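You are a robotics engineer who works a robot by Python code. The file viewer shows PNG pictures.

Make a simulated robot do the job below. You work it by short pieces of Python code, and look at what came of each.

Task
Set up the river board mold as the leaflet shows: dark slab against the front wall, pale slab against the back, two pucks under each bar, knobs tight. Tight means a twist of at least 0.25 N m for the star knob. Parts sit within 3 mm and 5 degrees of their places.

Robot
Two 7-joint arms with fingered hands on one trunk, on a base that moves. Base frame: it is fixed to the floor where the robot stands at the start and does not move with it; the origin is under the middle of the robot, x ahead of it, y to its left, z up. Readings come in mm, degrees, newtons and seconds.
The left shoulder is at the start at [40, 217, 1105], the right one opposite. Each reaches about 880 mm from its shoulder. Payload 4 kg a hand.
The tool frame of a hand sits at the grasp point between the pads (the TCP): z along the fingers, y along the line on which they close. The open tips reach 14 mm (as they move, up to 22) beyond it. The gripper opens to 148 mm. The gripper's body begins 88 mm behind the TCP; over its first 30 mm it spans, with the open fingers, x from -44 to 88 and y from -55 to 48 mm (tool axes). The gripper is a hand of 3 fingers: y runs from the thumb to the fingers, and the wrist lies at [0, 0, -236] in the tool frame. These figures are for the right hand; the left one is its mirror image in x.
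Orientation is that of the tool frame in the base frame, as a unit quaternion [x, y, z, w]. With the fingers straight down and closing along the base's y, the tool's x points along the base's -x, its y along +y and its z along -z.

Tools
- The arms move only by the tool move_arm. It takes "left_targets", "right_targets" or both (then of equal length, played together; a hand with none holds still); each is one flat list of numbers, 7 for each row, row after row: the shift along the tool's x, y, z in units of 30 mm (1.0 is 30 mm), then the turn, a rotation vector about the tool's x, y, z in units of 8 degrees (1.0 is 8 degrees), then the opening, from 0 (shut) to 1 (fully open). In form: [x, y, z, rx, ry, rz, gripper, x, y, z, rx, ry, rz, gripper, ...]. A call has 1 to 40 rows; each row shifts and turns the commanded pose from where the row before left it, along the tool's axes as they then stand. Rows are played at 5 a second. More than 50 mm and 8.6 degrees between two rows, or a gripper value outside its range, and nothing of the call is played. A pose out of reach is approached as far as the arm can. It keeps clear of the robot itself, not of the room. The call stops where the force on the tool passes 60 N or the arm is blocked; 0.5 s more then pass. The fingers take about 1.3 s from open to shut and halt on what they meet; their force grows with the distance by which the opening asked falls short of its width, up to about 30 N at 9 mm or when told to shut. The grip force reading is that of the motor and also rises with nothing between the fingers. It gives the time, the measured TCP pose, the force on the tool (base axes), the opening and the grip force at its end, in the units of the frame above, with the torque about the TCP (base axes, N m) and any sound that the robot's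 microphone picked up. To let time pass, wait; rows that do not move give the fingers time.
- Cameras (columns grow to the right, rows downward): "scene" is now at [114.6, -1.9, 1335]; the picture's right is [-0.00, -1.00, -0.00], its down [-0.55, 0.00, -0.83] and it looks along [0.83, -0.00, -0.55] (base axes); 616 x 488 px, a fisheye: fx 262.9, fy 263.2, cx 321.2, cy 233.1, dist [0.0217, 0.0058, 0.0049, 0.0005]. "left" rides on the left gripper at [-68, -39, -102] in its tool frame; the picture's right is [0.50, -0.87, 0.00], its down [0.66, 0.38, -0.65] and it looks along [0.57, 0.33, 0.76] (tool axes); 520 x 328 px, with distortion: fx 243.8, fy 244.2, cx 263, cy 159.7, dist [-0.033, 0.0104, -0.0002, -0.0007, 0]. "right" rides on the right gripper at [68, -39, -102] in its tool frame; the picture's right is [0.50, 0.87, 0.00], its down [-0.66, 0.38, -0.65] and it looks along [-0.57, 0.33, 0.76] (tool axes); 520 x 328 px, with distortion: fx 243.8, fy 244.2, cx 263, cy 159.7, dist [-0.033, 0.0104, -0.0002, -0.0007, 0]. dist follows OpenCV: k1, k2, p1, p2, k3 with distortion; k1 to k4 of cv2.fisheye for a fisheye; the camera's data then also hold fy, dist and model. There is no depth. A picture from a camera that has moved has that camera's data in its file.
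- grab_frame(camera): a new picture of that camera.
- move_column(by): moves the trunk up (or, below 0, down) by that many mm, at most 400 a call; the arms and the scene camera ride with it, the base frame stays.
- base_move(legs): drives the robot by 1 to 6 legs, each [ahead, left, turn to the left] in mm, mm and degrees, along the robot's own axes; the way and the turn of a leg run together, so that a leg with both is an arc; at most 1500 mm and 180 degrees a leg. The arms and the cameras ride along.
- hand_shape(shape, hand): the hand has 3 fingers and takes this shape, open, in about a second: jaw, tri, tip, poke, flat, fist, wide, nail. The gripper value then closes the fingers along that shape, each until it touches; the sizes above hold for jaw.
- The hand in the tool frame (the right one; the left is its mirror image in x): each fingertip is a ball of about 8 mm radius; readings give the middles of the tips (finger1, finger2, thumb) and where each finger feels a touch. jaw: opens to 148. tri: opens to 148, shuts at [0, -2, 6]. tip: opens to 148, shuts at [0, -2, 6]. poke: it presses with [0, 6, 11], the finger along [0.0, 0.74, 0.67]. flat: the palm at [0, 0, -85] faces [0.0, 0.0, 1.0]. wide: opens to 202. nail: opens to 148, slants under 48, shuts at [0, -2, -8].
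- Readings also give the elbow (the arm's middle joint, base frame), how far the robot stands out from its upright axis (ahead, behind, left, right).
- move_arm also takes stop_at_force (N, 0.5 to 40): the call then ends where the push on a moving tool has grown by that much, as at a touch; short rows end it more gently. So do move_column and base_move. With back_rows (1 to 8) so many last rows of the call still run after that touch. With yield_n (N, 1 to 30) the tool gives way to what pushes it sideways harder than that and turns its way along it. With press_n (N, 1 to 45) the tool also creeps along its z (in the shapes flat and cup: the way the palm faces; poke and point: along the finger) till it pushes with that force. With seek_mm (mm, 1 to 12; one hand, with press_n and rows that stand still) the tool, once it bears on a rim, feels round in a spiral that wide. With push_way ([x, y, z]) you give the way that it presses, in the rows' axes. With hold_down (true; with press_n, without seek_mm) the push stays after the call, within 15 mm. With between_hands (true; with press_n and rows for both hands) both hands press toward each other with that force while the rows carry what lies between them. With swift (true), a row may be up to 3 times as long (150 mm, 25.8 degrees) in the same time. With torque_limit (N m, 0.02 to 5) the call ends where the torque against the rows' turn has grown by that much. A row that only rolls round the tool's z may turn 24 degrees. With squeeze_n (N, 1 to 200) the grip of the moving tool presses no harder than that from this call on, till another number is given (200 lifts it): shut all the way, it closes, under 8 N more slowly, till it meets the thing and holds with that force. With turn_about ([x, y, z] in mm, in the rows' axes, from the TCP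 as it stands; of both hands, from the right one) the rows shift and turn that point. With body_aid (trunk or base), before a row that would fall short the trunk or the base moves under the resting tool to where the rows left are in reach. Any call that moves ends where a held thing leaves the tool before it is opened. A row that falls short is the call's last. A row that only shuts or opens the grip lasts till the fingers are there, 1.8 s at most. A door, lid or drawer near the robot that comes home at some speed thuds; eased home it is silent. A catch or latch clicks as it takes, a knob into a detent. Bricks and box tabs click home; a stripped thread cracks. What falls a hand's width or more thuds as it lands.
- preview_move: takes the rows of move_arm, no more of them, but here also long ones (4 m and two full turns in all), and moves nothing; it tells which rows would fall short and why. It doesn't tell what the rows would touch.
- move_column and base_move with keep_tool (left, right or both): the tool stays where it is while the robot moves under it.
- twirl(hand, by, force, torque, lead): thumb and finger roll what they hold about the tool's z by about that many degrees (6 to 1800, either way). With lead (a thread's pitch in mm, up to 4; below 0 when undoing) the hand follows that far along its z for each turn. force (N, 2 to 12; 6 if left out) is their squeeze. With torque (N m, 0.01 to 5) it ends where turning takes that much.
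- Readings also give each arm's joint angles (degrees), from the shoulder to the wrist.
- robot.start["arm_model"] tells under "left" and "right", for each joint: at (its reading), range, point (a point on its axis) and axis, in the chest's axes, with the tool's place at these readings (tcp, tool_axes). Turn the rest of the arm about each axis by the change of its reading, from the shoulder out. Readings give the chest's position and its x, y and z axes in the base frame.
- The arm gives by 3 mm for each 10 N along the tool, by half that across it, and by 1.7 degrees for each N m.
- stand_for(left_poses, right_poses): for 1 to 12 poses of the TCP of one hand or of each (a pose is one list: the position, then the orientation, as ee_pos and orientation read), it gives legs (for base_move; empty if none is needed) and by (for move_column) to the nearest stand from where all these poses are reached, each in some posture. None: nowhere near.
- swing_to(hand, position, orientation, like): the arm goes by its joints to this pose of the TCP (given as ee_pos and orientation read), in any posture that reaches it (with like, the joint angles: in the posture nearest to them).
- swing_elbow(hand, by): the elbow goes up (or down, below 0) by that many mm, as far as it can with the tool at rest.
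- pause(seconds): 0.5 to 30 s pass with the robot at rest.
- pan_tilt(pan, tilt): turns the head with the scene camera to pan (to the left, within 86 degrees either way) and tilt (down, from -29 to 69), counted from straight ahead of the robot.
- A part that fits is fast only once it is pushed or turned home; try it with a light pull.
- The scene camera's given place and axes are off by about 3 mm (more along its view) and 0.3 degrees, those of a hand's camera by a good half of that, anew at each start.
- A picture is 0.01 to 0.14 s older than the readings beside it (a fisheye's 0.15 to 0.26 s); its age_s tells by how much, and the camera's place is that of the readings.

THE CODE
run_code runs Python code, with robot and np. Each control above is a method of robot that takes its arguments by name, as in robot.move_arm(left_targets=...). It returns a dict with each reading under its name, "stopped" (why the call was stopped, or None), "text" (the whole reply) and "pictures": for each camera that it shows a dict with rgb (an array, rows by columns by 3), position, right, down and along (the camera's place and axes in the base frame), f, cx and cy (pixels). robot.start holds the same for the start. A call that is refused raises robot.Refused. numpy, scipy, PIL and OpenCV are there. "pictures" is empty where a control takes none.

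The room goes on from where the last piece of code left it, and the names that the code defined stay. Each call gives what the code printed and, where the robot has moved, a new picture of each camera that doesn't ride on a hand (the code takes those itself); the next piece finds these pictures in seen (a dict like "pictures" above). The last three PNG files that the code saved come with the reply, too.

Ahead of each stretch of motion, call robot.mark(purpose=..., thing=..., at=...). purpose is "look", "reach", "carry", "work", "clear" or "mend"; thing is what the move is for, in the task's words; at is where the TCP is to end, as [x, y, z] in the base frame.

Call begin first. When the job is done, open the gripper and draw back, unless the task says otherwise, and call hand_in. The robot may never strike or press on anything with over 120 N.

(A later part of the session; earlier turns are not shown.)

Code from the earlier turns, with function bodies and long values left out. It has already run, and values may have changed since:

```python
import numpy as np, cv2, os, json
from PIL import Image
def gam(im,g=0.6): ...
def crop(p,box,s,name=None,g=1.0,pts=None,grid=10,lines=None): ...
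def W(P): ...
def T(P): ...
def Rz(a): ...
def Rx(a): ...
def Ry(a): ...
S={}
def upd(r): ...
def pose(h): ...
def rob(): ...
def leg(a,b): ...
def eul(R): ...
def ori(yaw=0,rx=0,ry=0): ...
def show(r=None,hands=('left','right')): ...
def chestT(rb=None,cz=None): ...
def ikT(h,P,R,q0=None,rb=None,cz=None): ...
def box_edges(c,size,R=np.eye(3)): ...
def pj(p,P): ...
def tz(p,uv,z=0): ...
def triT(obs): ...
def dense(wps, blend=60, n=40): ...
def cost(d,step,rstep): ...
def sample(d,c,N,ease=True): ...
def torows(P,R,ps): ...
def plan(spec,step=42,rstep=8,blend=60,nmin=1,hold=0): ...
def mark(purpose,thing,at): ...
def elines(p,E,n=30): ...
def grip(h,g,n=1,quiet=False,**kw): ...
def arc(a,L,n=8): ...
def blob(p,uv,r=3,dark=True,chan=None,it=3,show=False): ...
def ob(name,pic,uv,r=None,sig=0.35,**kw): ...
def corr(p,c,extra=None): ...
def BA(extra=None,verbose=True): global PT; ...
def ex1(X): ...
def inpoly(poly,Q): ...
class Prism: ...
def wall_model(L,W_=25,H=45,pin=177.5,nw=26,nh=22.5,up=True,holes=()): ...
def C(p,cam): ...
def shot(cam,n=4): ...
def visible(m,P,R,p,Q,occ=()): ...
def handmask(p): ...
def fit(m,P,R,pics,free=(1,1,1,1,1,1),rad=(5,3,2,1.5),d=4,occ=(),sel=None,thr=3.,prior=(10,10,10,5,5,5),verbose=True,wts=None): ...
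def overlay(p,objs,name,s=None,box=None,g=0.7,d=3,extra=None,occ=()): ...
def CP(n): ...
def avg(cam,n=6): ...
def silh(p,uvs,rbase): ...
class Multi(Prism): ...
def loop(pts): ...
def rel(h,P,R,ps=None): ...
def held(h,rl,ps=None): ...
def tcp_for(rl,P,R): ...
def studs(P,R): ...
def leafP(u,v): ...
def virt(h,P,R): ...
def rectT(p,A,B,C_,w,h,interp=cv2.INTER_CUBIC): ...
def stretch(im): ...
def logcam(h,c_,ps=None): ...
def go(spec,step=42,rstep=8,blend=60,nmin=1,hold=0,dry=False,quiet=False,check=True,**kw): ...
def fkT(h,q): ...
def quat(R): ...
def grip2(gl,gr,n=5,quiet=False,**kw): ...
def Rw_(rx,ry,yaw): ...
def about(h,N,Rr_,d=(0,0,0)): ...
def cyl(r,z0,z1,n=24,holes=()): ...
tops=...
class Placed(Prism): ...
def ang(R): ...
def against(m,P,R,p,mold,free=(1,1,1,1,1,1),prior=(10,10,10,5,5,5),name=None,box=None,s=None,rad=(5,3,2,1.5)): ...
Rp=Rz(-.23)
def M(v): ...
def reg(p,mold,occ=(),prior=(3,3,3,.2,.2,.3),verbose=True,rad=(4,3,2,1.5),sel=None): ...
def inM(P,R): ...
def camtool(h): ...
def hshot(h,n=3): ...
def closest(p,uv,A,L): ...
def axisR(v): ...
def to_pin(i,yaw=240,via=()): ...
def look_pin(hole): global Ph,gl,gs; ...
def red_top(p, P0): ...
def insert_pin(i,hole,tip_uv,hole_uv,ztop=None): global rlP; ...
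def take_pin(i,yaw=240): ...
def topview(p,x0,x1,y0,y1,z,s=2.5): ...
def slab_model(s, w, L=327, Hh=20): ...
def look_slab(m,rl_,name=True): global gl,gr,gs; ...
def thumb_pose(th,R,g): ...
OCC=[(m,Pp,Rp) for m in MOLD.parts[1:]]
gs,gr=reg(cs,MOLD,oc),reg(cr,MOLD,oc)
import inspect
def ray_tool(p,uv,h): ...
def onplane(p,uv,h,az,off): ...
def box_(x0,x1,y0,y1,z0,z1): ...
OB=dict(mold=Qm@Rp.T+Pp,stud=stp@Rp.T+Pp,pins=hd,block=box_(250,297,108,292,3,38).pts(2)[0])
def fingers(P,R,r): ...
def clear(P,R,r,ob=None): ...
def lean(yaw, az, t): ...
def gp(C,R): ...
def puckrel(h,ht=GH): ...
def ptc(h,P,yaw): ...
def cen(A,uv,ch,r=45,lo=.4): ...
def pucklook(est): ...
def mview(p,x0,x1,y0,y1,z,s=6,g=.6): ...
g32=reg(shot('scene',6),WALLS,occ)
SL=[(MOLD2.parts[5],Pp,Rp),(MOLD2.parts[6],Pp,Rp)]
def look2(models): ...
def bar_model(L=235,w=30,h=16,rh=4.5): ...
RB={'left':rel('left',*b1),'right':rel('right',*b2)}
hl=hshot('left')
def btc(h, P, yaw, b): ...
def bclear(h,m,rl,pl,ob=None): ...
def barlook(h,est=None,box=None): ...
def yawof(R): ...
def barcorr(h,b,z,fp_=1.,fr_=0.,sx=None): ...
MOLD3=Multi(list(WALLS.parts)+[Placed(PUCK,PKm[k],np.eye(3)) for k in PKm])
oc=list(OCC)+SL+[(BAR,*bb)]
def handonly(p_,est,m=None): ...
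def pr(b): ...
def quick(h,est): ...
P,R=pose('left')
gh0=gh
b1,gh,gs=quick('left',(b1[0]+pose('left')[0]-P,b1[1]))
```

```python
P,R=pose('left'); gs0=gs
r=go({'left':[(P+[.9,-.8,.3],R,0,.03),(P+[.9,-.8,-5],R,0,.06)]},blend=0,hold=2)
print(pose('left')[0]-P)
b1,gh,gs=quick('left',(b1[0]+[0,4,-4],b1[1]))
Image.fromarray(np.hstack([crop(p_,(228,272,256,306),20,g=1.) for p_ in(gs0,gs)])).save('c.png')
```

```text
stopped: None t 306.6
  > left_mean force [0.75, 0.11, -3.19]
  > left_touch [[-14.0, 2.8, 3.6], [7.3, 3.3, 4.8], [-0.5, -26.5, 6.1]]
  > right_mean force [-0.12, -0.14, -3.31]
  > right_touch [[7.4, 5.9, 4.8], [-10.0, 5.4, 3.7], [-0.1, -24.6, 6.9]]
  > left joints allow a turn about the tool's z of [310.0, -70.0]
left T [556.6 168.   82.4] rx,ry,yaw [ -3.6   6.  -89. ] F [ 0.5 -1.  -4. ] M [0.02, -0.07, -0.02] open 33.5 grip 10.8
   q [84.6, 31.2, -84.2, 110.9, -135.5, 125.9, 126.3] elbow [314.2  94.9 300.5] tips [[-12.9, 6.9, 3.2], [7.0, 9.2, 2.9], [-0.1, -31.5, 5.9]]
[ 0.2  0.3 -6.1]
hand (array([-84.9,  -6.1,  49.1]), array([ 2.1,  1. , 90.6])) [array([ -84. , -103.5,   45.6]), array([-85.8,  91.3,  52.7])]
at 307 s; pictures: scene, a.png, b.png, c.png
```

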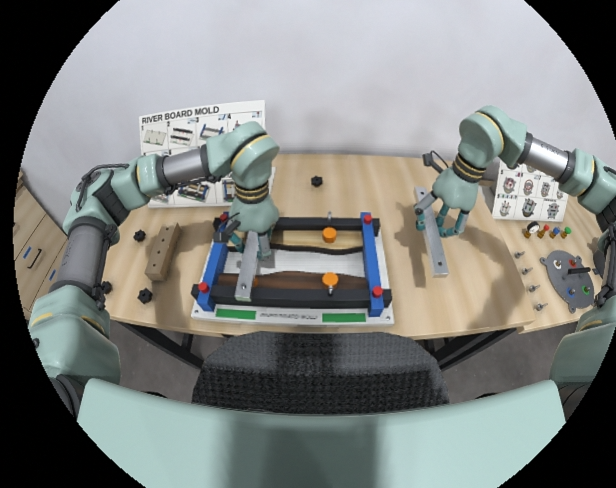

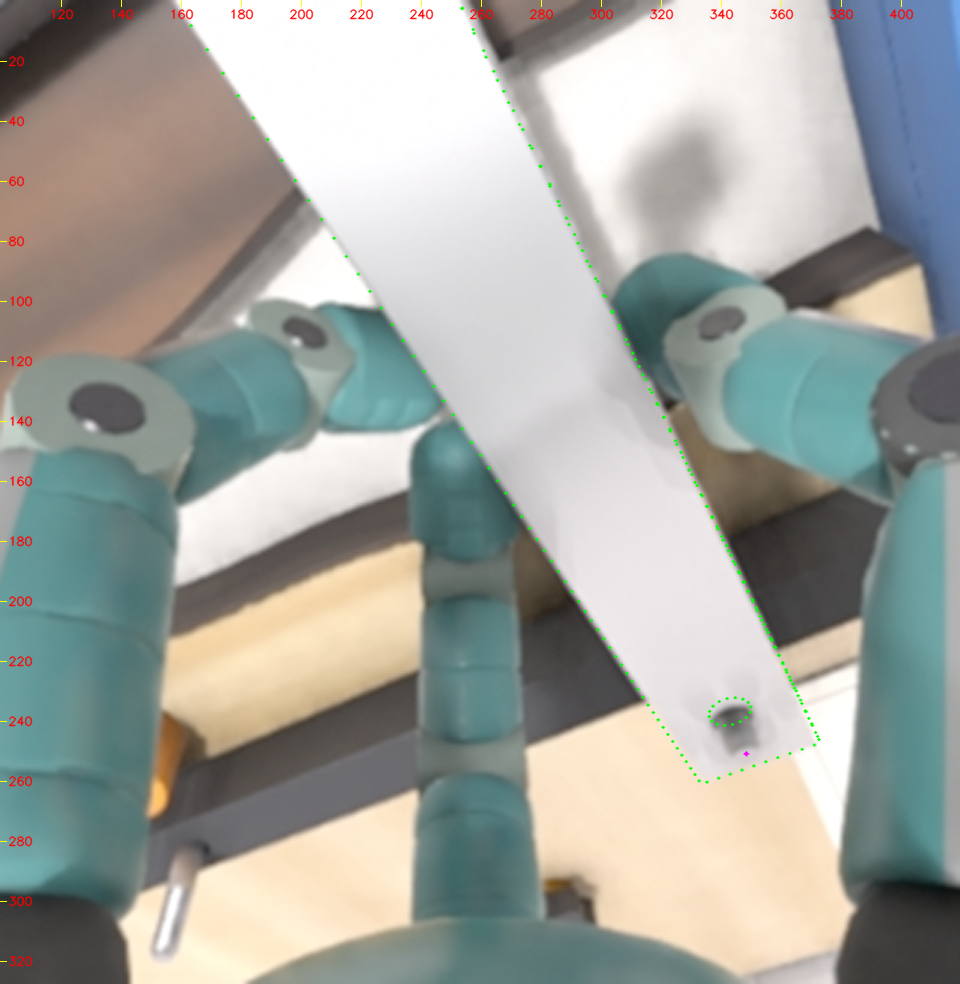

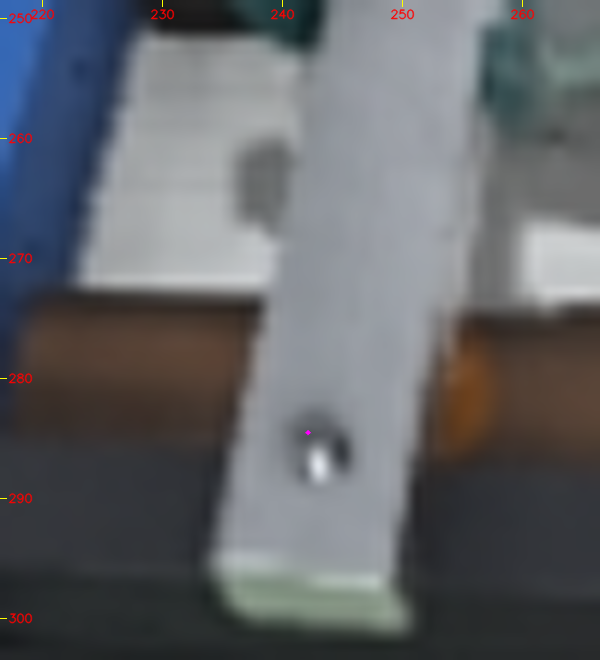

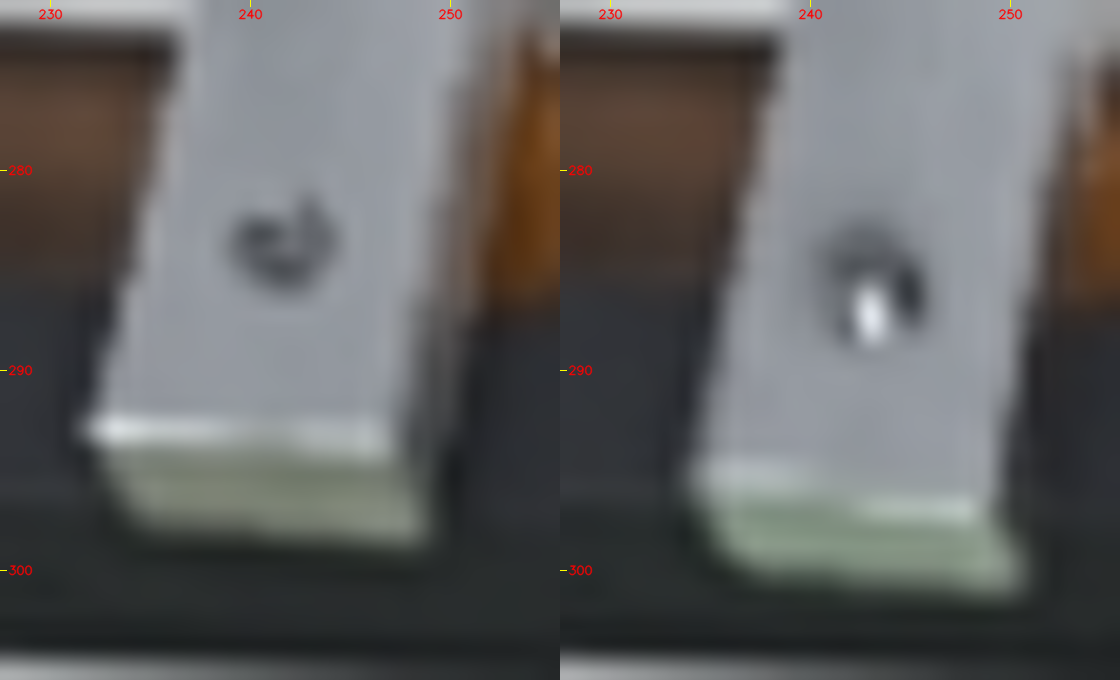

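```python
P,R=pose('left')
r=go({'left':[(P+[.2,0,-9.5],R,0,.08)]},stop_at_force=7,blend=0)
print(pose('left')[0]-P)
b1,gh,gs=quick('left',(M([-85,0,43.5]),Rz(90)))
```

```text
stopped: None t 307.7
  > left_touch [[-13.0, 1.7, 5.2], [5.9, 3.5, 6.4], [0.0, -26.6, 5.3]]
  > right_touch [[6.6, 5.6, 6.1], [-10.3, 4.5, 4.4], [0.6, -25.7, 6.2]]
  > left joints allow a turn about the tool's z of [310.0, -60.0]
left T [556.2 168.8  78.1] rx,ry,yaw [ -3.4   5.9 -89. ] F [0.7 1.5 2.8] M [0.02, -0.08, -0.04] open 33.7 grip 11.6
   q [83.9, 31.3, -84.3, 110.8, -136.0, 125.3, 126.4] elbow [313.7  96.8 294.9] tips [[-12.9, 6.9, 3.2], [5.9, 7.8, 3.5], [-0.1, -31.5, 5.9]]
[-0.3  0.8 -4.3]
hand (array([-85.7,  -5.1,  44.7]), array([ 2.1,  1. , 90.3])) [array([ -85.3, -102.5,   41.1]), array([-86.1,  92.4,  48.3])]
at 308 s; pictures: scene, a.png, b.png
```

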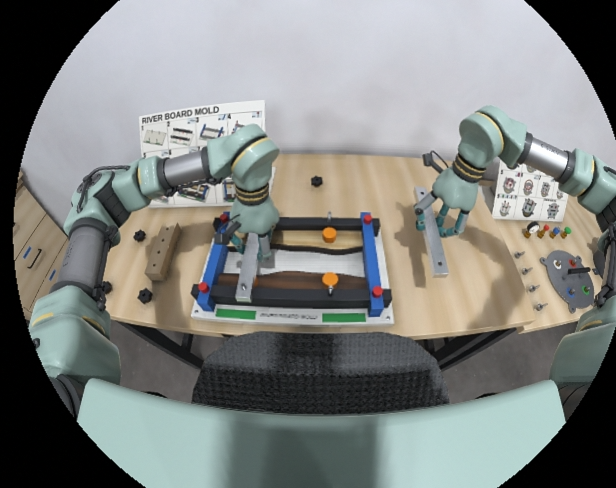

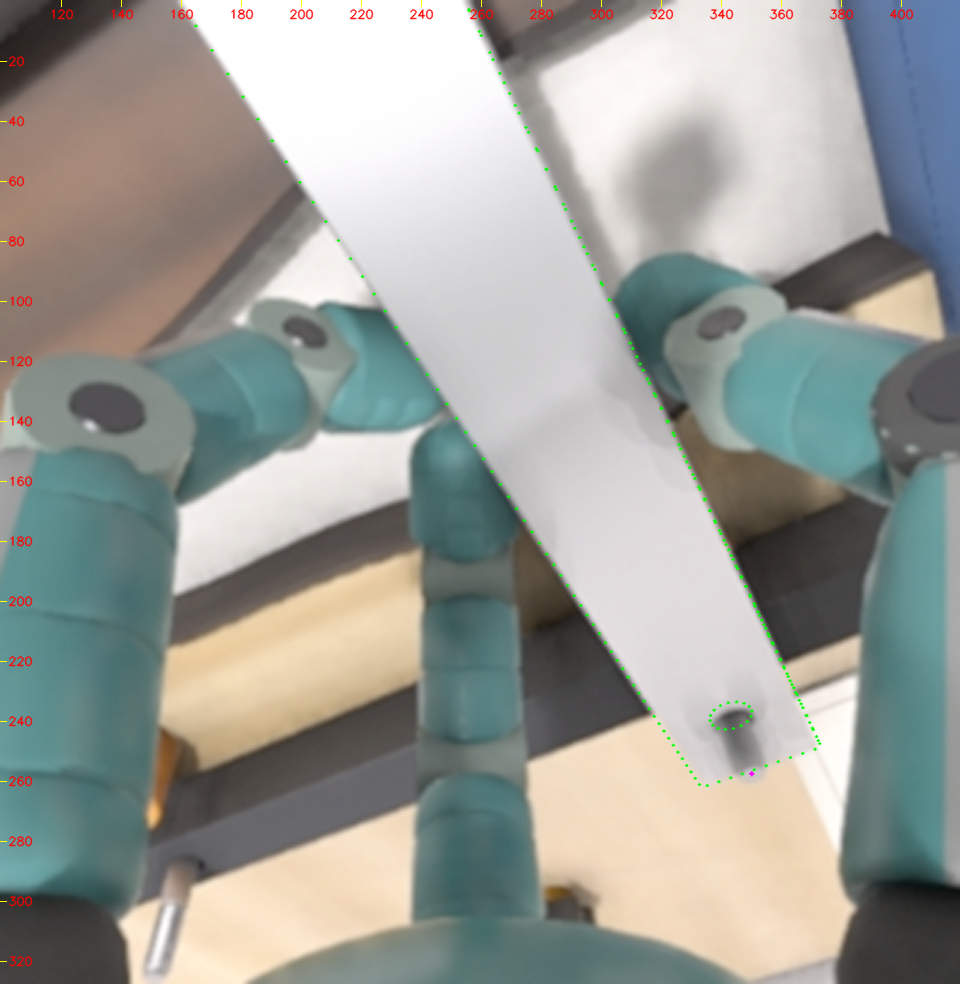

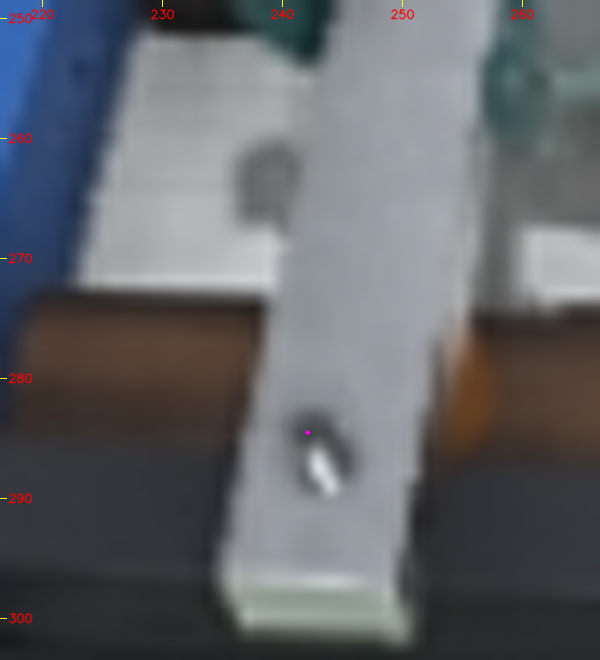

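```python
BAR=bar_model(240,30,15.5,4.8)
PLACED=[(BAR,M([-85,0,42.8]),Rp@Rz(90))]
OB['bar1']=BAR.pts(2)[0]@PLACED[0][2].T+PLACED[0][1]
P,R=pose('left')
mark('clear','bars',P+[-25,0,75])
grip('left',.42,1,quiet=True)
P,R=pose('left')
go({'left':[(P+[0,0,25],R,.42,.5),(P+[-25,0,75],ori(268),.42)]},quiet=True)
hr=hshot('right'); gs=reg(shot('scene',6),MOLD3,list(OCC)+SL+PLACED,verbose=False)
est=held('right',RB['right']); est=(est[0]-[0,0,1],est[1])
b2=fit(BAR,*est,[hr,gs],d=2,prior=(10,10,10,3,3,5)); print(pr(b2),pr(handonly(hr,b2)),pr(est))
b1=fit(BAR,*PLACED[0][1:],[gs],d=2,free=(1,1,1,1,0,1)); print(inM(*b1))
overlay(hr,[(BAR,*b2)],'a.png',box=(100,0,420,328),s=3)
overlay(gs,[(BAR,*b2),PLACED[0]],'b.png',box=(200,170,470,320),s=4)
show()
```

```text
fit [931.4 193.3 117.3] rx,ry,yaw [1.92, 1.52, -93.0] n [273, 320] med 0.22 sd [0.07, 0.21, 0.18, 0.11, 0.27, 0.04]
('P', array([931.4, 193.3, 117.3]), 'yaw', np.float64(-93.05), 'pitch', np.float64(-1.84), 'roll', np.float64(-1.62)) ('P', array([931.6, 189.7, 116.8]), 'yaw', np.float64(-92.86), 'pitch', np.float64(-2.56), 'roll', np.float64(-0.11)) ('P', array([932.1, 192.8, 118.3]), 'yaw', np.float64(-94.08), 'pitch', np.float64(0.58), 'roll', np.float64(2.73))
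fit [545.8 166.1  75.4] rx,ry,yaw [2.7, -0.02, 89.01] n [267] med 0.17 sd [0.96, 2.15, 3.05, 0.72, 0.0, 0.28]
(array([-82.2,  -1. ,  55.2]), array([ 2.7, -0. , 89.2]))
left T [529.  167.  148.5] rx,ry,yaw [  0.1   0.1 -91.8] F [0.5 0.2 0.4] M [0.01, 0.02, -0.03] open 62.3 grip 0.1
   q [89.7, 39.0, -77.9, 115.4, -129.5, 125.7, 120.4] elbow [269.4  70.  331.8] tips [[-33.6, 19.2, 6.3], [33.6, 18.7, 6.2], [-0.2, -38.5, 5.6]]
right T [941.5 193.6 130. ] rx,ry,yaw [  0.2   5.8 -92.5] F [-0.4  0.7 -3.5] M [-0.0, -0.01, -0.03] open 31.7 grip 10.8
   q [102.7, 52.5, -99.9, 110.5, -110.5, 99.0, -60.7] elbow [1182.5    9.1  374.3] tips [[6.1, 10.5, 3.4], [-10.2, 10.7, 2.3], [-0.4, -29.7, 7.0]]
at 311 s; pictures: scene, a.png, b.png
```

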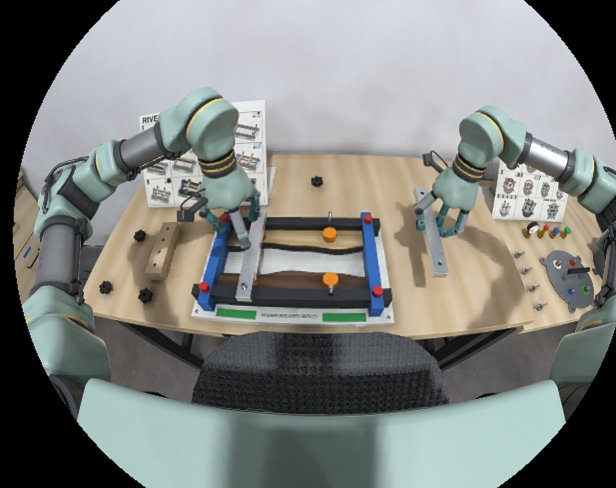

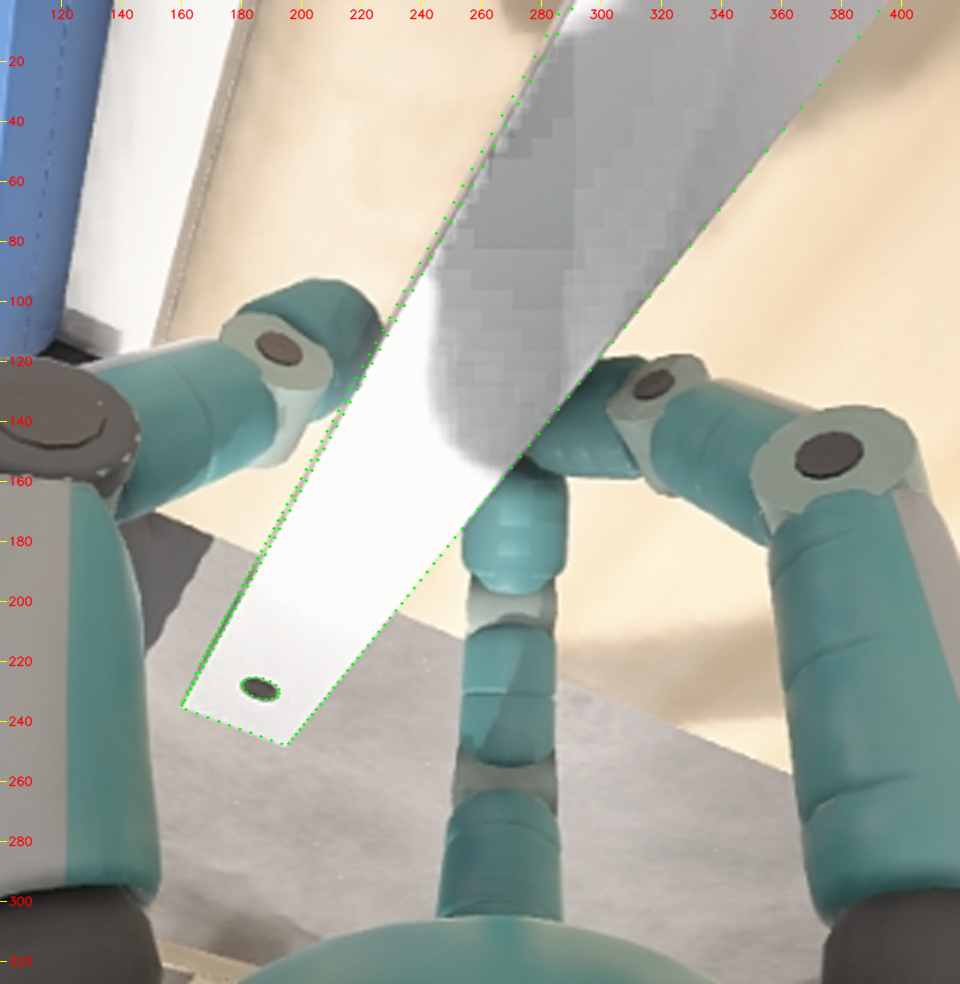

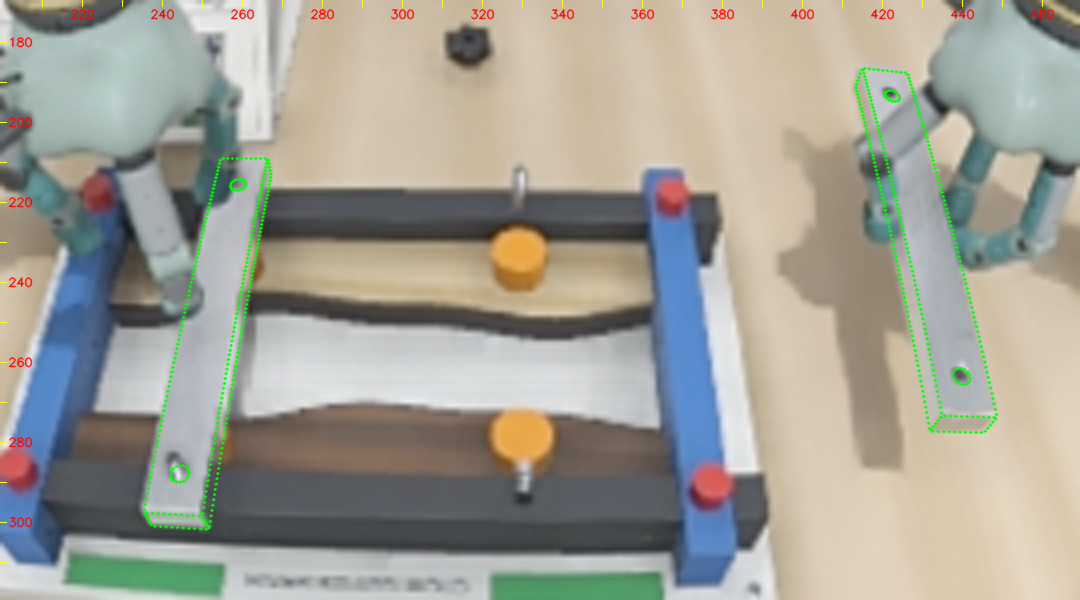

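```python
gl=reg(hshot('left'),MOLD3,list(OCC)+SL+PLACED,prior=(2,2,2,.1,.1,.1))
b1=fit(BAR,*PLACED[0][1:],[gs],d=2,free=(0,0,1,1,0,0)); print(inM(*b1))
b1=fit(BAR,*PLACED[0][1:],[gs,gl],d=2); print(inM(*b1))
overlay(gl,[(BAR,*b1)],'c.png',box=(0,0,520,328),s=2)
RB['right']=rel('right',*b2)
P2,R2=barcorr('right',b2,83.5,1.,0.)
P,R=pose('right')
sp={'right':[(P2+[70,8,14],R2,0),(P2+[10,0,8],R2,0),(P2,R2,0,.35)]}
pl=go(sp,dry=True,step=30); print(bclear('right',BAR,RB['right'],pl))
assert abs(inM(*b1)[0][2]-43)<3.5 and min(bclear('right',BAR,RB['right'],pl))>6
mark('carry','bars',P2-[0,0,40])
go(sp,step=30)
est=held('right',RB['right']); oc=list(OCC)+SL+PLACED+[(BAR,*est)]
gs=reg(shot('scene',6),MOLD3,oc); gr=reg(hshot('right'),MOLD3,oc,prior=(2,2,2,.1,.1,.1)); gl=reg(hshot('left'),MOLD3,oc,prior=(2,2,2,.1,.1,.1))
holes=lambda b_:[inM(b_[0]+b_[1]@[s*97.5,0,0],np.eye(3))[0] for s in(-1,1)]
print('pred',holes(est))
for pics in([gr,gs],[gr,gs,gl]):
    b2=fit(BAR,*est,pics,d=2,prior=(10,10,10,3,3,5)); print(holes(b2))
tops=np.array([M([85,y,74]) for y in(-97.5,97.5)])
Image.fromarray(np.vstack([overlay(g_,[(BAR,*b2)],None,box=(0,0,520,328),s=2,extra=tops) for g_ in(gr,gl)])).save('a.png')
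overlay(gs,[(BAR,*b2)],'b.png',extra=tops)
```

```text
fit [627.5 167.   20.9] rx,ry,yaw [-0.39, -0.27, -0.61] n [375] med 0.26 sd [0.1, 0.1, 0.12, 0.09, 0.07, 0.07]
fit [543.  167.1  66.4] rx,ry,yaw [-0.15, 0.0, 89.77] n [270] med 0.17 sd [0.0, 0.0, 0.37, 0.27, 0.0, 0.0]
(array([-85. ,  -0. ,  46.2]), array([-0.1, -0. , 90. ]))
fit [542.5 165.9  66.7] rx,ry,yaw [-0.24, 1.83, 89.91] n [274, 304] med 0.19 sd [0.08, 0.45, 0.2, 0.15, 0.35, 0.05]
(array([-85.5,  -1.2,  46.5]), array([-0.2,  1.8, 90.1]))
dyaw 2.82 pitch 1.84 roll 1.52 d [-218.4  -26.9  -13.6]
10 rows: every row is in reach
right fingertips at the last pose, as now bent (base frame): [[1370.0, -595.0, 970.0], [1362.0, -609.0, 972.0], [1331.0, -581.0, 971.0]]
[79, 63, 54, 54, 54, 54, 29, 14, 11, 12]
Traceback (most recent call last):
  File "code140", line 10, in <module>
    assert abs(inM(*b1)[0][2]-43)<3.5 and min(bclear('right',BAR,RB['right'],pl))>6
           ^^^^^^^^^^^^^^^^^^^^^^^^^^^^^^^^^^^^^^^^^^^^^^^^^^^^^^^^^^^^^^^^^^^^^^^^
AssertionError
at 311 s; pictures: scene, c.png
```

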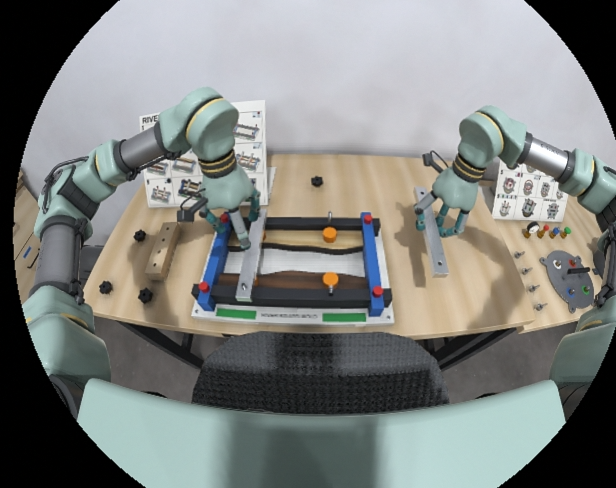

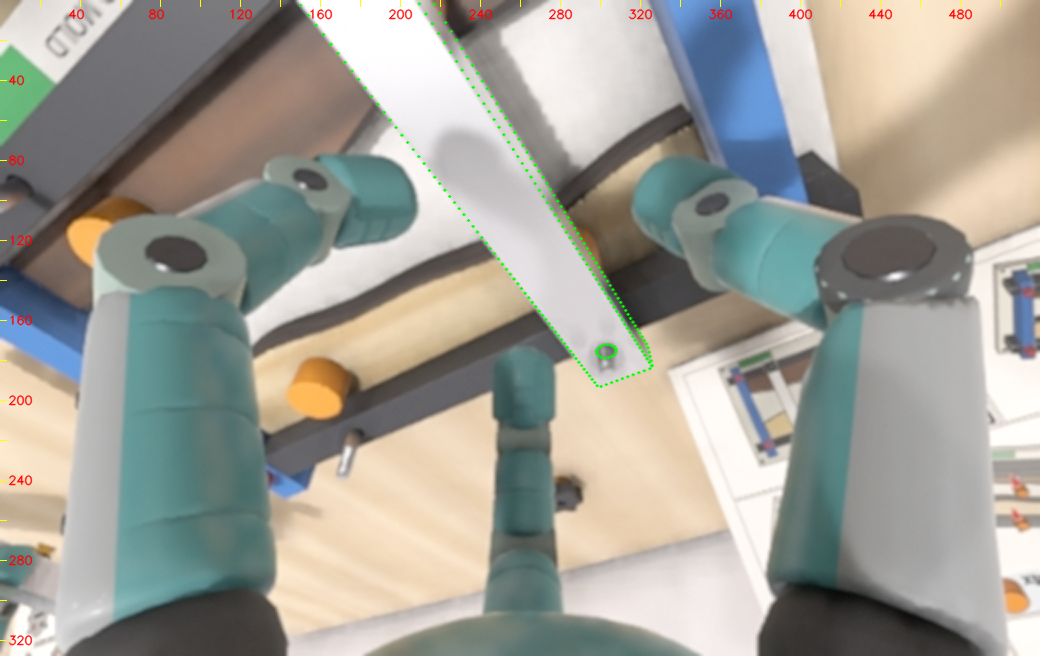

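```python
BAR=bar_model(240,30,18,4.8)
PLACED=[(BAR,M([-85,0,43.8]),Rp@Rz(90))]
OB['bar1']=BAR.pts(2)[0]@PLACED[0][2].T+PLACED[0][1]
b2=(b2[0]-[0,0,2.5],b2[1]); RB['right']=rel('right',*b2)
P2,R2=barcorr('right',b2,81.5,1.,0.)
sp={'right':[(P2+[70,8,16],R2,0),(P2+[10,0,9],R2,0),(P2,R2,0,.35)]}
mark('carry','bars',P2-[0,0,38])
go(sp,step=30)
holes=lambda b_:[inM(b_[0]+b_[1]@[s*97.5,0,0],np.eye(3))[0] for s in(-1,1)]
tops=np.array([M([85,y,74]) for y in(-97.5,97.5)])
def look3(est):
    oc=list(OCC)+SL+PLACED+[(BAR,*est)]
    gs=reg(shot('scene',6),MOLD3,oc); gr=reg(hshot('right'),MOLD3,oc,prior=(2,2,2,.1,.1,.1)); gl=reg(hshot('left'),MOLD3,oc,prior=(2,2,2,.1,.1,.1))
    print('pred',holes(est))
    for pics in([gr,gs],[gr,gs,gl]):
        b2=fit(BAR,*est,pics,d=2,prior=(10,10,10,3,3,5)); print(holes(b2))
    Image.fromarray(np.vstack([overlay(g_,[(BAR,*b2)],None,box=(0,0,520,328),s=2,extra=tops) for g_ in(gr,gl)])).save('a.png')
    overlay(gs,[(BAR,*b2)],'b.png',extra=tops)
    return b2,gs,gr,gl
b2,gs,gr,gl=look3(held('right',RB['right']))
```

```text
dyaw 2.82 pitch 1.84 roll 1.52 d [-218.4  -26.9  -13.1]
stopped: None t 314.4
  > right_touch [[7.5, 5.7, 4.6], [-9.2, 4.7, 3.4], [0.4, -24.2, 5.1]]
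  > right joints allow a turn about the tool's z of [240.0, -140.0]
right T [724.2 168.  116.4] rx,ry,yaw [ -1.7   5.9 -90. ] F [-0.8  0.4 -2.9] M [-0.02, -0.0, 0.04] open 31.7 grip 10.9
   q [97.0, 22.6, -94.0, 108.3, -111.9, 97.1, -34.4] elbow [1023.6  117.1  368.3] tips [[6.1, 10.5, 3.4], [-9.3, 11.2, 1.6], [-0.4, -29.7, 7.0]]
fit [627.9 166.9  20.5] rx,ry,yaw [0.52, 0.01, -0.22] n [975] med 0.21 sd [0.1, 0.18, 0.24, 0.12, 0.1, 0.05]
fit [629.1 166.7  21.1] rx,ry,yaw [-0.05, 0.24, -0.44] n [208] med 0.22 sd [0.18, 0.15, 0.15, 0.13, 0.1, 0.07]
fit [628.  167.1  19.9] rx,ry,yaw [0.24, -0.37, -0.52] n [305] med 0.24 sd [0.1, 0.07, 0.14, 0.13, 0.08, 0.07]
pred [array([86.2, 97.9, 81.4]), array([ 85.9, -97.1,  80.7])]
fit [712.4 167.6 101.5] rx,ry,yaw [0.36, 0.73, -89.79] n [265, 201] med 0.21 sd [0.05, 0.21, 0.15, 0.09, 0.19, 0.03]
[array([83.7, 98.6, 81.9]), array([ 85.2, -96.4,  80.7])]
fit [712.4 167.6 102.3] rx,ry,yaw [0.68, 0.84, -89.76] n [267, 200, 182] med 0.24 sd [0.04, 0.18, 0.08, 0.05, 0.17, 0.03]
[array([83.6, 98.7, 83.3]), array([ 85.1, -96.3,  80.9])]
at 314 s; pictures: scene, a.png, b.png
```

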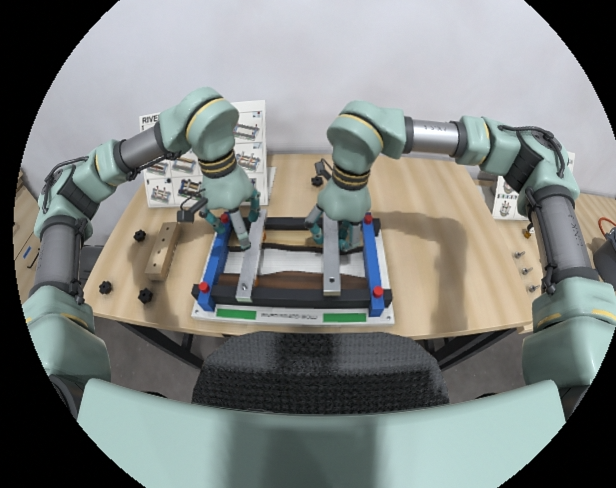

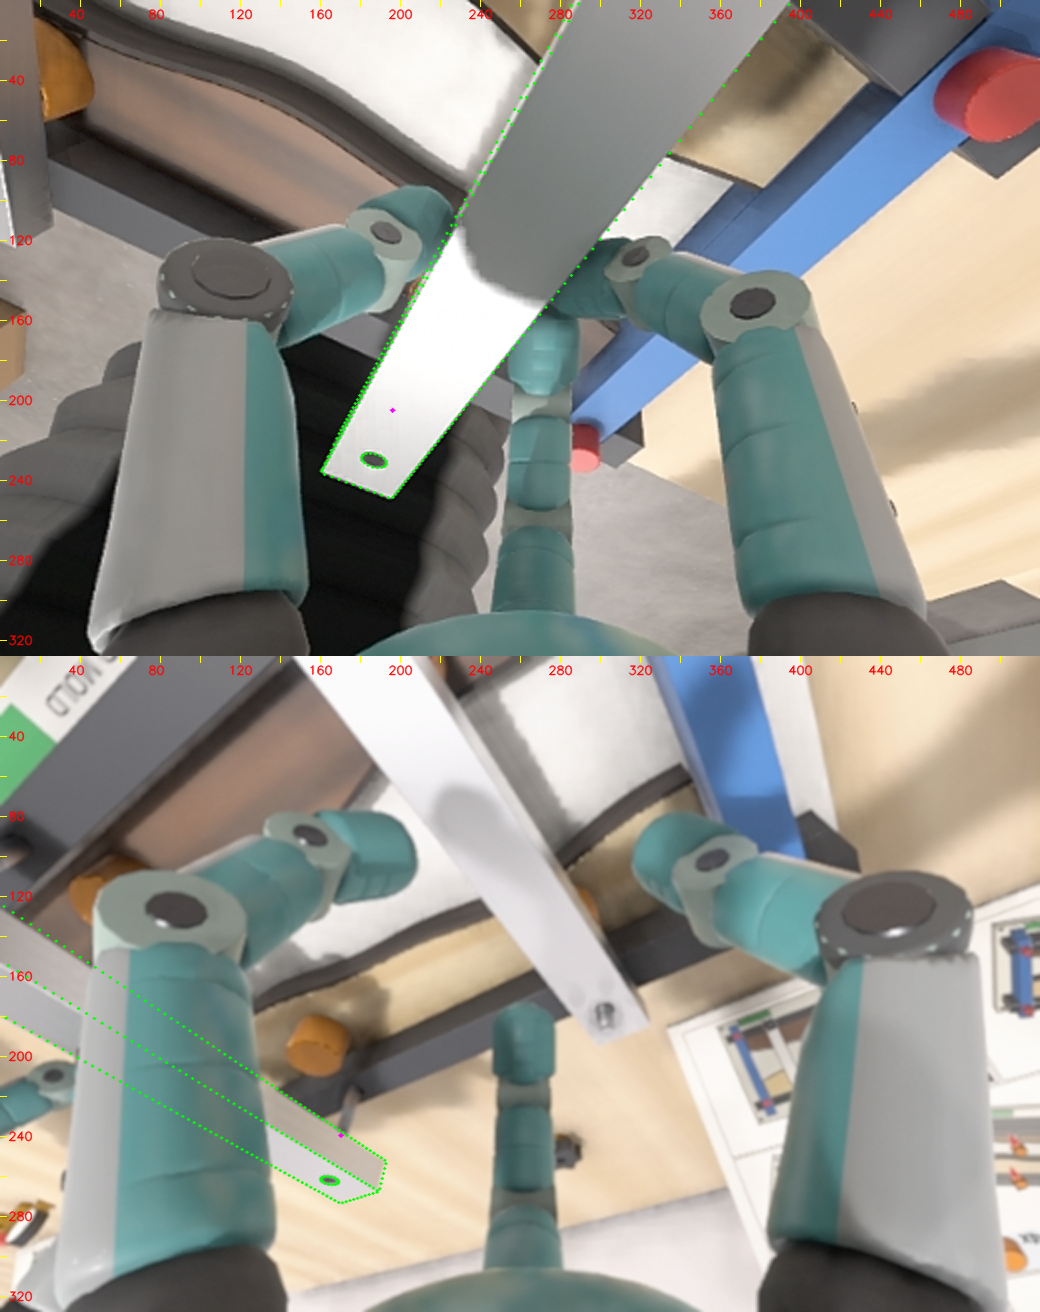

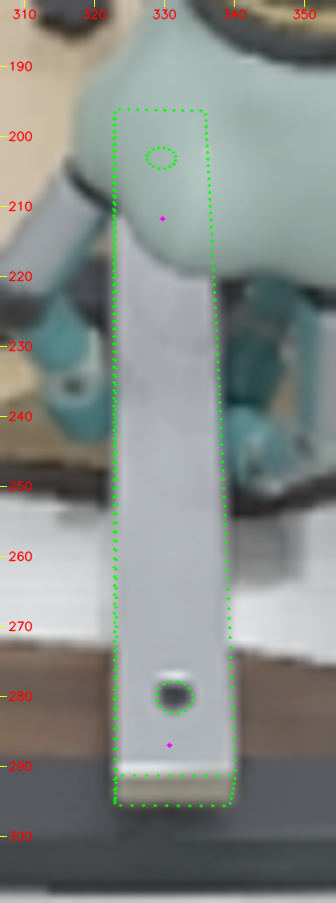

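```python
P2,R2=barcorr('right',b2,78,.8,0.)
P,R=pose('right')
r=go({'right':[(P2,R2,0,.15),(P2+[0,0,-37],R2,0,.3)]},stop_at_force=6.5,blend=0)
print(pose('right')[0]-P)
b2,gs,gr,gl=look3((M([85,0,b2[0][2]-20.2+pose('right')[0][2]-P[2]]),Rz(-90.23)))
```

```text
dyaw -0.46 pitch 0.69 roll 0.84 d [ 0.6 -1.2 -4.1]
stopped: None t 316.4
  > right_touch [[7.0, 6.0, 4.9], [-9.0, 4.8, 3.5], [0.0, -24.9, 5.5]]
  > right joints allow a turn about the tool's z of [240.0, -140.0]
right T [724.5 165.4  78.2] rx,ry,yaw [ -2.2   5.7 -90.8] F [-0.2  0.1 -0.9] M [-0.01, -0.03, -0.02] open 31.8 grip 11.4
   q [92.9, 22.5, -96.1, 108.2, -114.9, 94.3, -32.4] elbow [1020.6  122.3  342.8] tips [[6.9, 10.7, 2.3], [-9.3, 11.2, 1.6], [-0.4, -29.7, 7.0]]
[  0.3  -2.7 -38.2]
fit [628.  166.9  20.6] rx,ry,yaw [0.58, -0.01, -0.21] n [944] med 0.2 sd [0.11, 0.18, 0.24, 0.12, 0.11, 0.06]
fit [628.2 167.4  23.7] rx,ry,yaw [-0.0, 0.12, -0.66] n [175] med 0.25 sd [0.2, 0.25, 0.16, 0.13, 0.1, 0.11]
fit [628.1 166.3  20.4] rx,ry,yaw [0.58, -0.17, -0.43] n [246] med 0.17 sd [0.1, 0.09, 0.18, 0.14, 0.1, 0.07]
pred [array([85. , 97.5, 43.9]), array([ 85. , -97.5,  43.9])]
fit [713.8 166.7  60.9] rx,ry,yaw [-0.73, 1.13, -90.51] n [247, 212] med 0.23 sd [0.05, 0.25, 0.15, 0.09, 0.21, 0.03]
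[array([86.3, 97.7, 39.5]), array([ 85.4, -97.2,  42. ])]
fit [713.9 166.8  62.1] rx,ry,yaw [-0.28, -0.52, -90.24] n [256, 156, 234] med 0.31 sd [0.05, 0.19, 0.1, 0.05, 0.24, 0.04]
[array([86. , 97.8, 41.4]), array([ 85.9, -97.2,  42.3])]
at 316 s; pictures: scene, a.png, b.png
```

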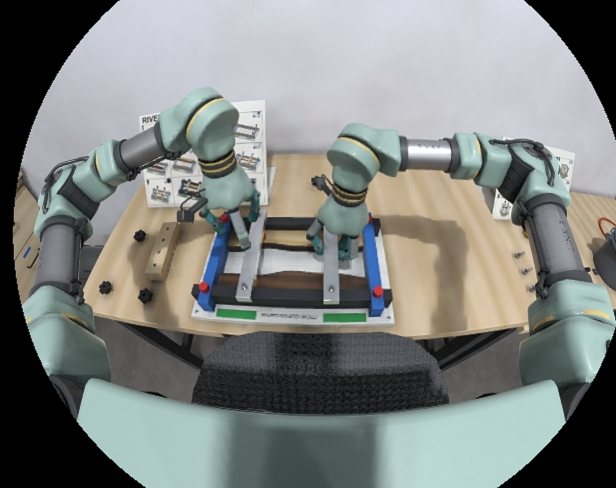

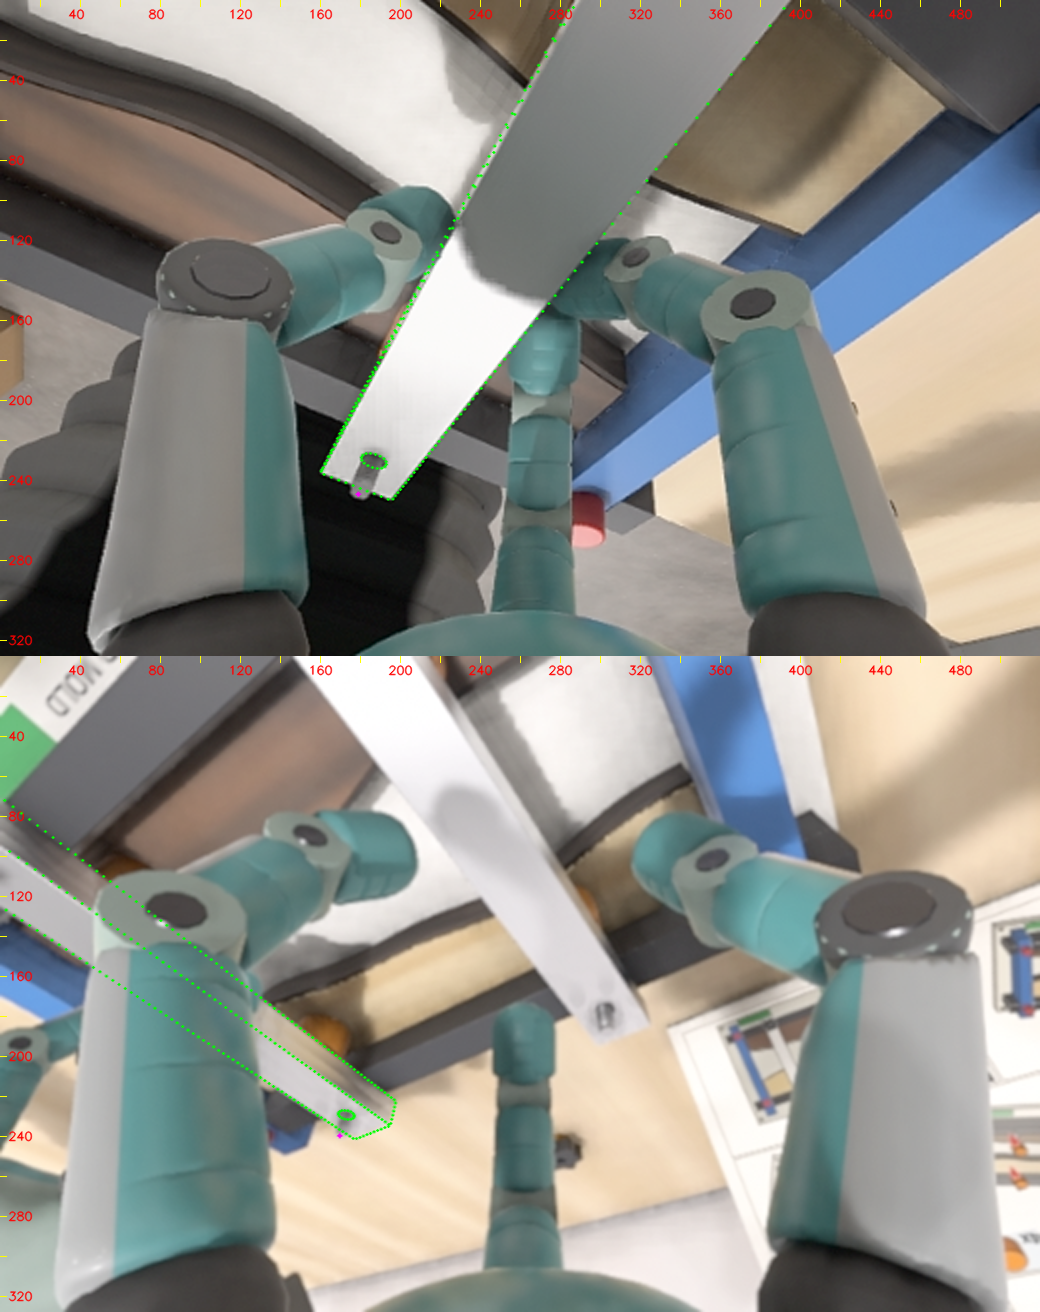

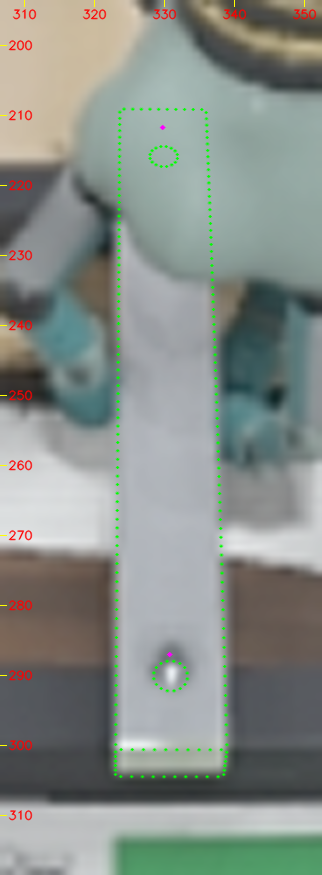

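```python
PLACED.append((BAR,M([85,0,43.5]),Rp@Rz(90))); OB['bar2']=BAR.pts(2)[0]@PLACED[1][2].T+PLACED[1][1]
crop(hl,(0,0,130,100),8,'a.png',.6)
K0={'K1':(262.9,60.7),'K2':(113.1,68.6),'K3':(154.7,249.6),'K4':(678,471)}
ims=[]
for k,xy in K0.items():
    g_=g32 if k!='K3' else gs
    t_=np.array([*xy,24.]); im=rectT(g_,t_+[-40,40,0],t_+[40,40,0],t_+[-40,-40,0],320,320); ims.append(gam(im,.5))
Image.fromarray(np.hstack(ims)).save('b.png')
print(rob(),S['stands out'])
for h,hd in(('right',105),('right',110),('right',115),('right',120),('left',75),('left',70),('left',65),('left',60)):
    print(h,hd,[ikT(h,[678,471,24],ori(y),rb=(rob()[0],rob()[1],hd))[:3] for y in(240,)])
```

```text
[ 694.8 -269.6   90.3] [536.0, 276.0, 493.0, 388.0]
right 105 [(array([  86.5,    3.4, -108.9,   16.5,  -99.7,   94. ,  -61.1]), np.float64(33.2), np.float64(3.1))]
right 110 [(array([  86.1,    8.7, -107.6,   16.5, -101.8,   95.5,  -61.9]), np.float64(18.9), np.float64(1.7))]
right 115 [(array([  85.5,   14.4, -104.4,   17.1, -105.8,   97.4,  -62.5]), np.float64(5.2), np.float64(0.4))]
right 120 [(array([  86.5,   26.9, -102.1,   33.2, -109.2,   96. ,  -53.3]), np.float64(0.0), np.float64(0.0))]
left 75 [(array([  84.4,    0.8, -103.5,    4. , -106.3,   98.2,   48. ]), np.float64(26.4), np.float64(2.1))]
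left 70 [(array([  84.3,    6.1, -104.9,    4. , -105.1,   99.3,   47.2]), np.float64(11.7), np.float64(1.0))]
left 65 [(array([  85.7,   19.9, -101.8,   23.7, -109.2,   97.6,   58.6]), np.float64(0.0), np.float64(0.0))]
left 60 [(array([  87.1,   32.8, -102.2,   40.9, -109.9,   95.2,   68.8]), np.float64(0.0), np.float64(0.0))]
at 316 s; pictures: a.png, b.png
```

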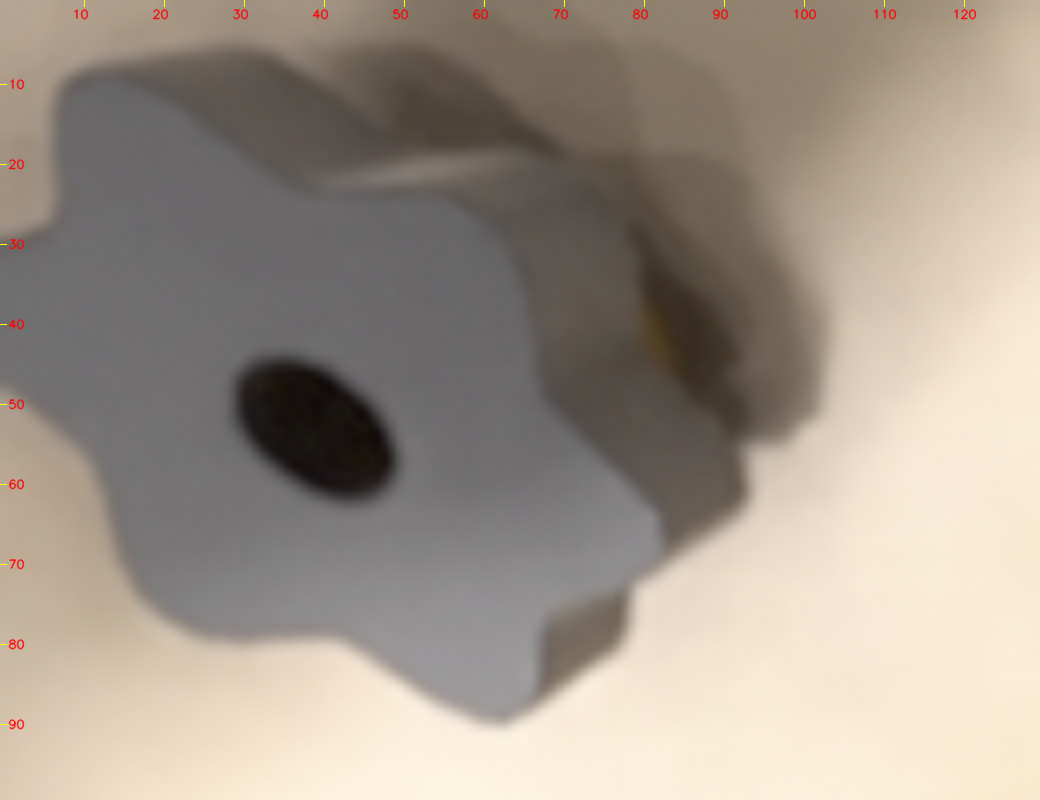

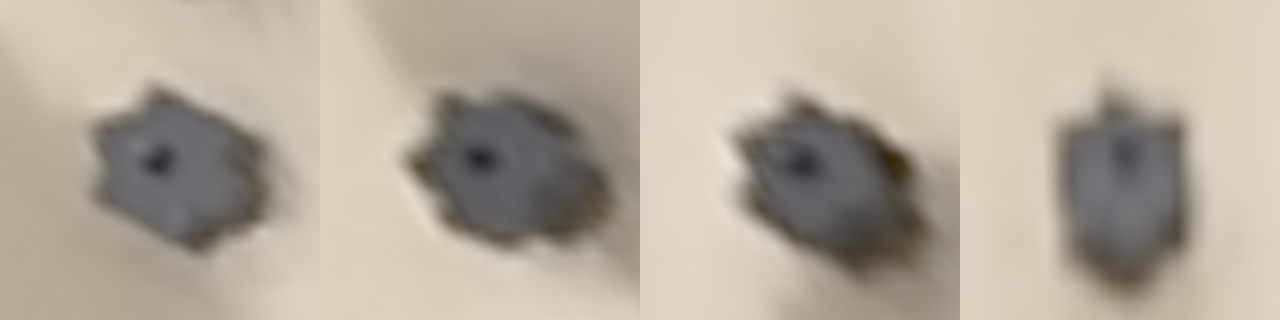

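```python
print(triT([(hl,(39,53)),(gs,blob(gs,pj(gs,np.array([[154.7,249.6,24]]))[0],1.5))]))
c_=tz(hl,(39,53),26)[0]; print(c_)
im=np.ascontiguousarray(gam(rectT(hl,c_+[-30,30,0],c_+[30,30,0],c_+[-30,-30,0],900,900),.5))
for r_ in(4,14,16,18,20): cv2.circle(im,(450,450),r_*15,(0,255,0),1)
Image.fromarray(im).save('a.png')
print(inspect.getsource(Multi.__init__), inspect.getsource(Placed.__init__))
```

```text
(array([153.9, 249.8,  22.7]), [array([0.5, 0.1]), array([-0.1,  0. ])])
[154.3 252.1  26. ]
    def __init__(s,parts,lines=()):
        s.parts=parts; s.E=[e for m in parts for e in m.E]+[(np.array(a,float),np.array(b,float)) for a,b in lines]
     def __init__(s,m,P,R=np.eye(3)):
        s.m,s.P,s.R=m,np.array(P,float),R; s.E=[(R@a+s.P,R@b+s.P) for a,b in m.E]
at 316 s; pictures: a.png
```

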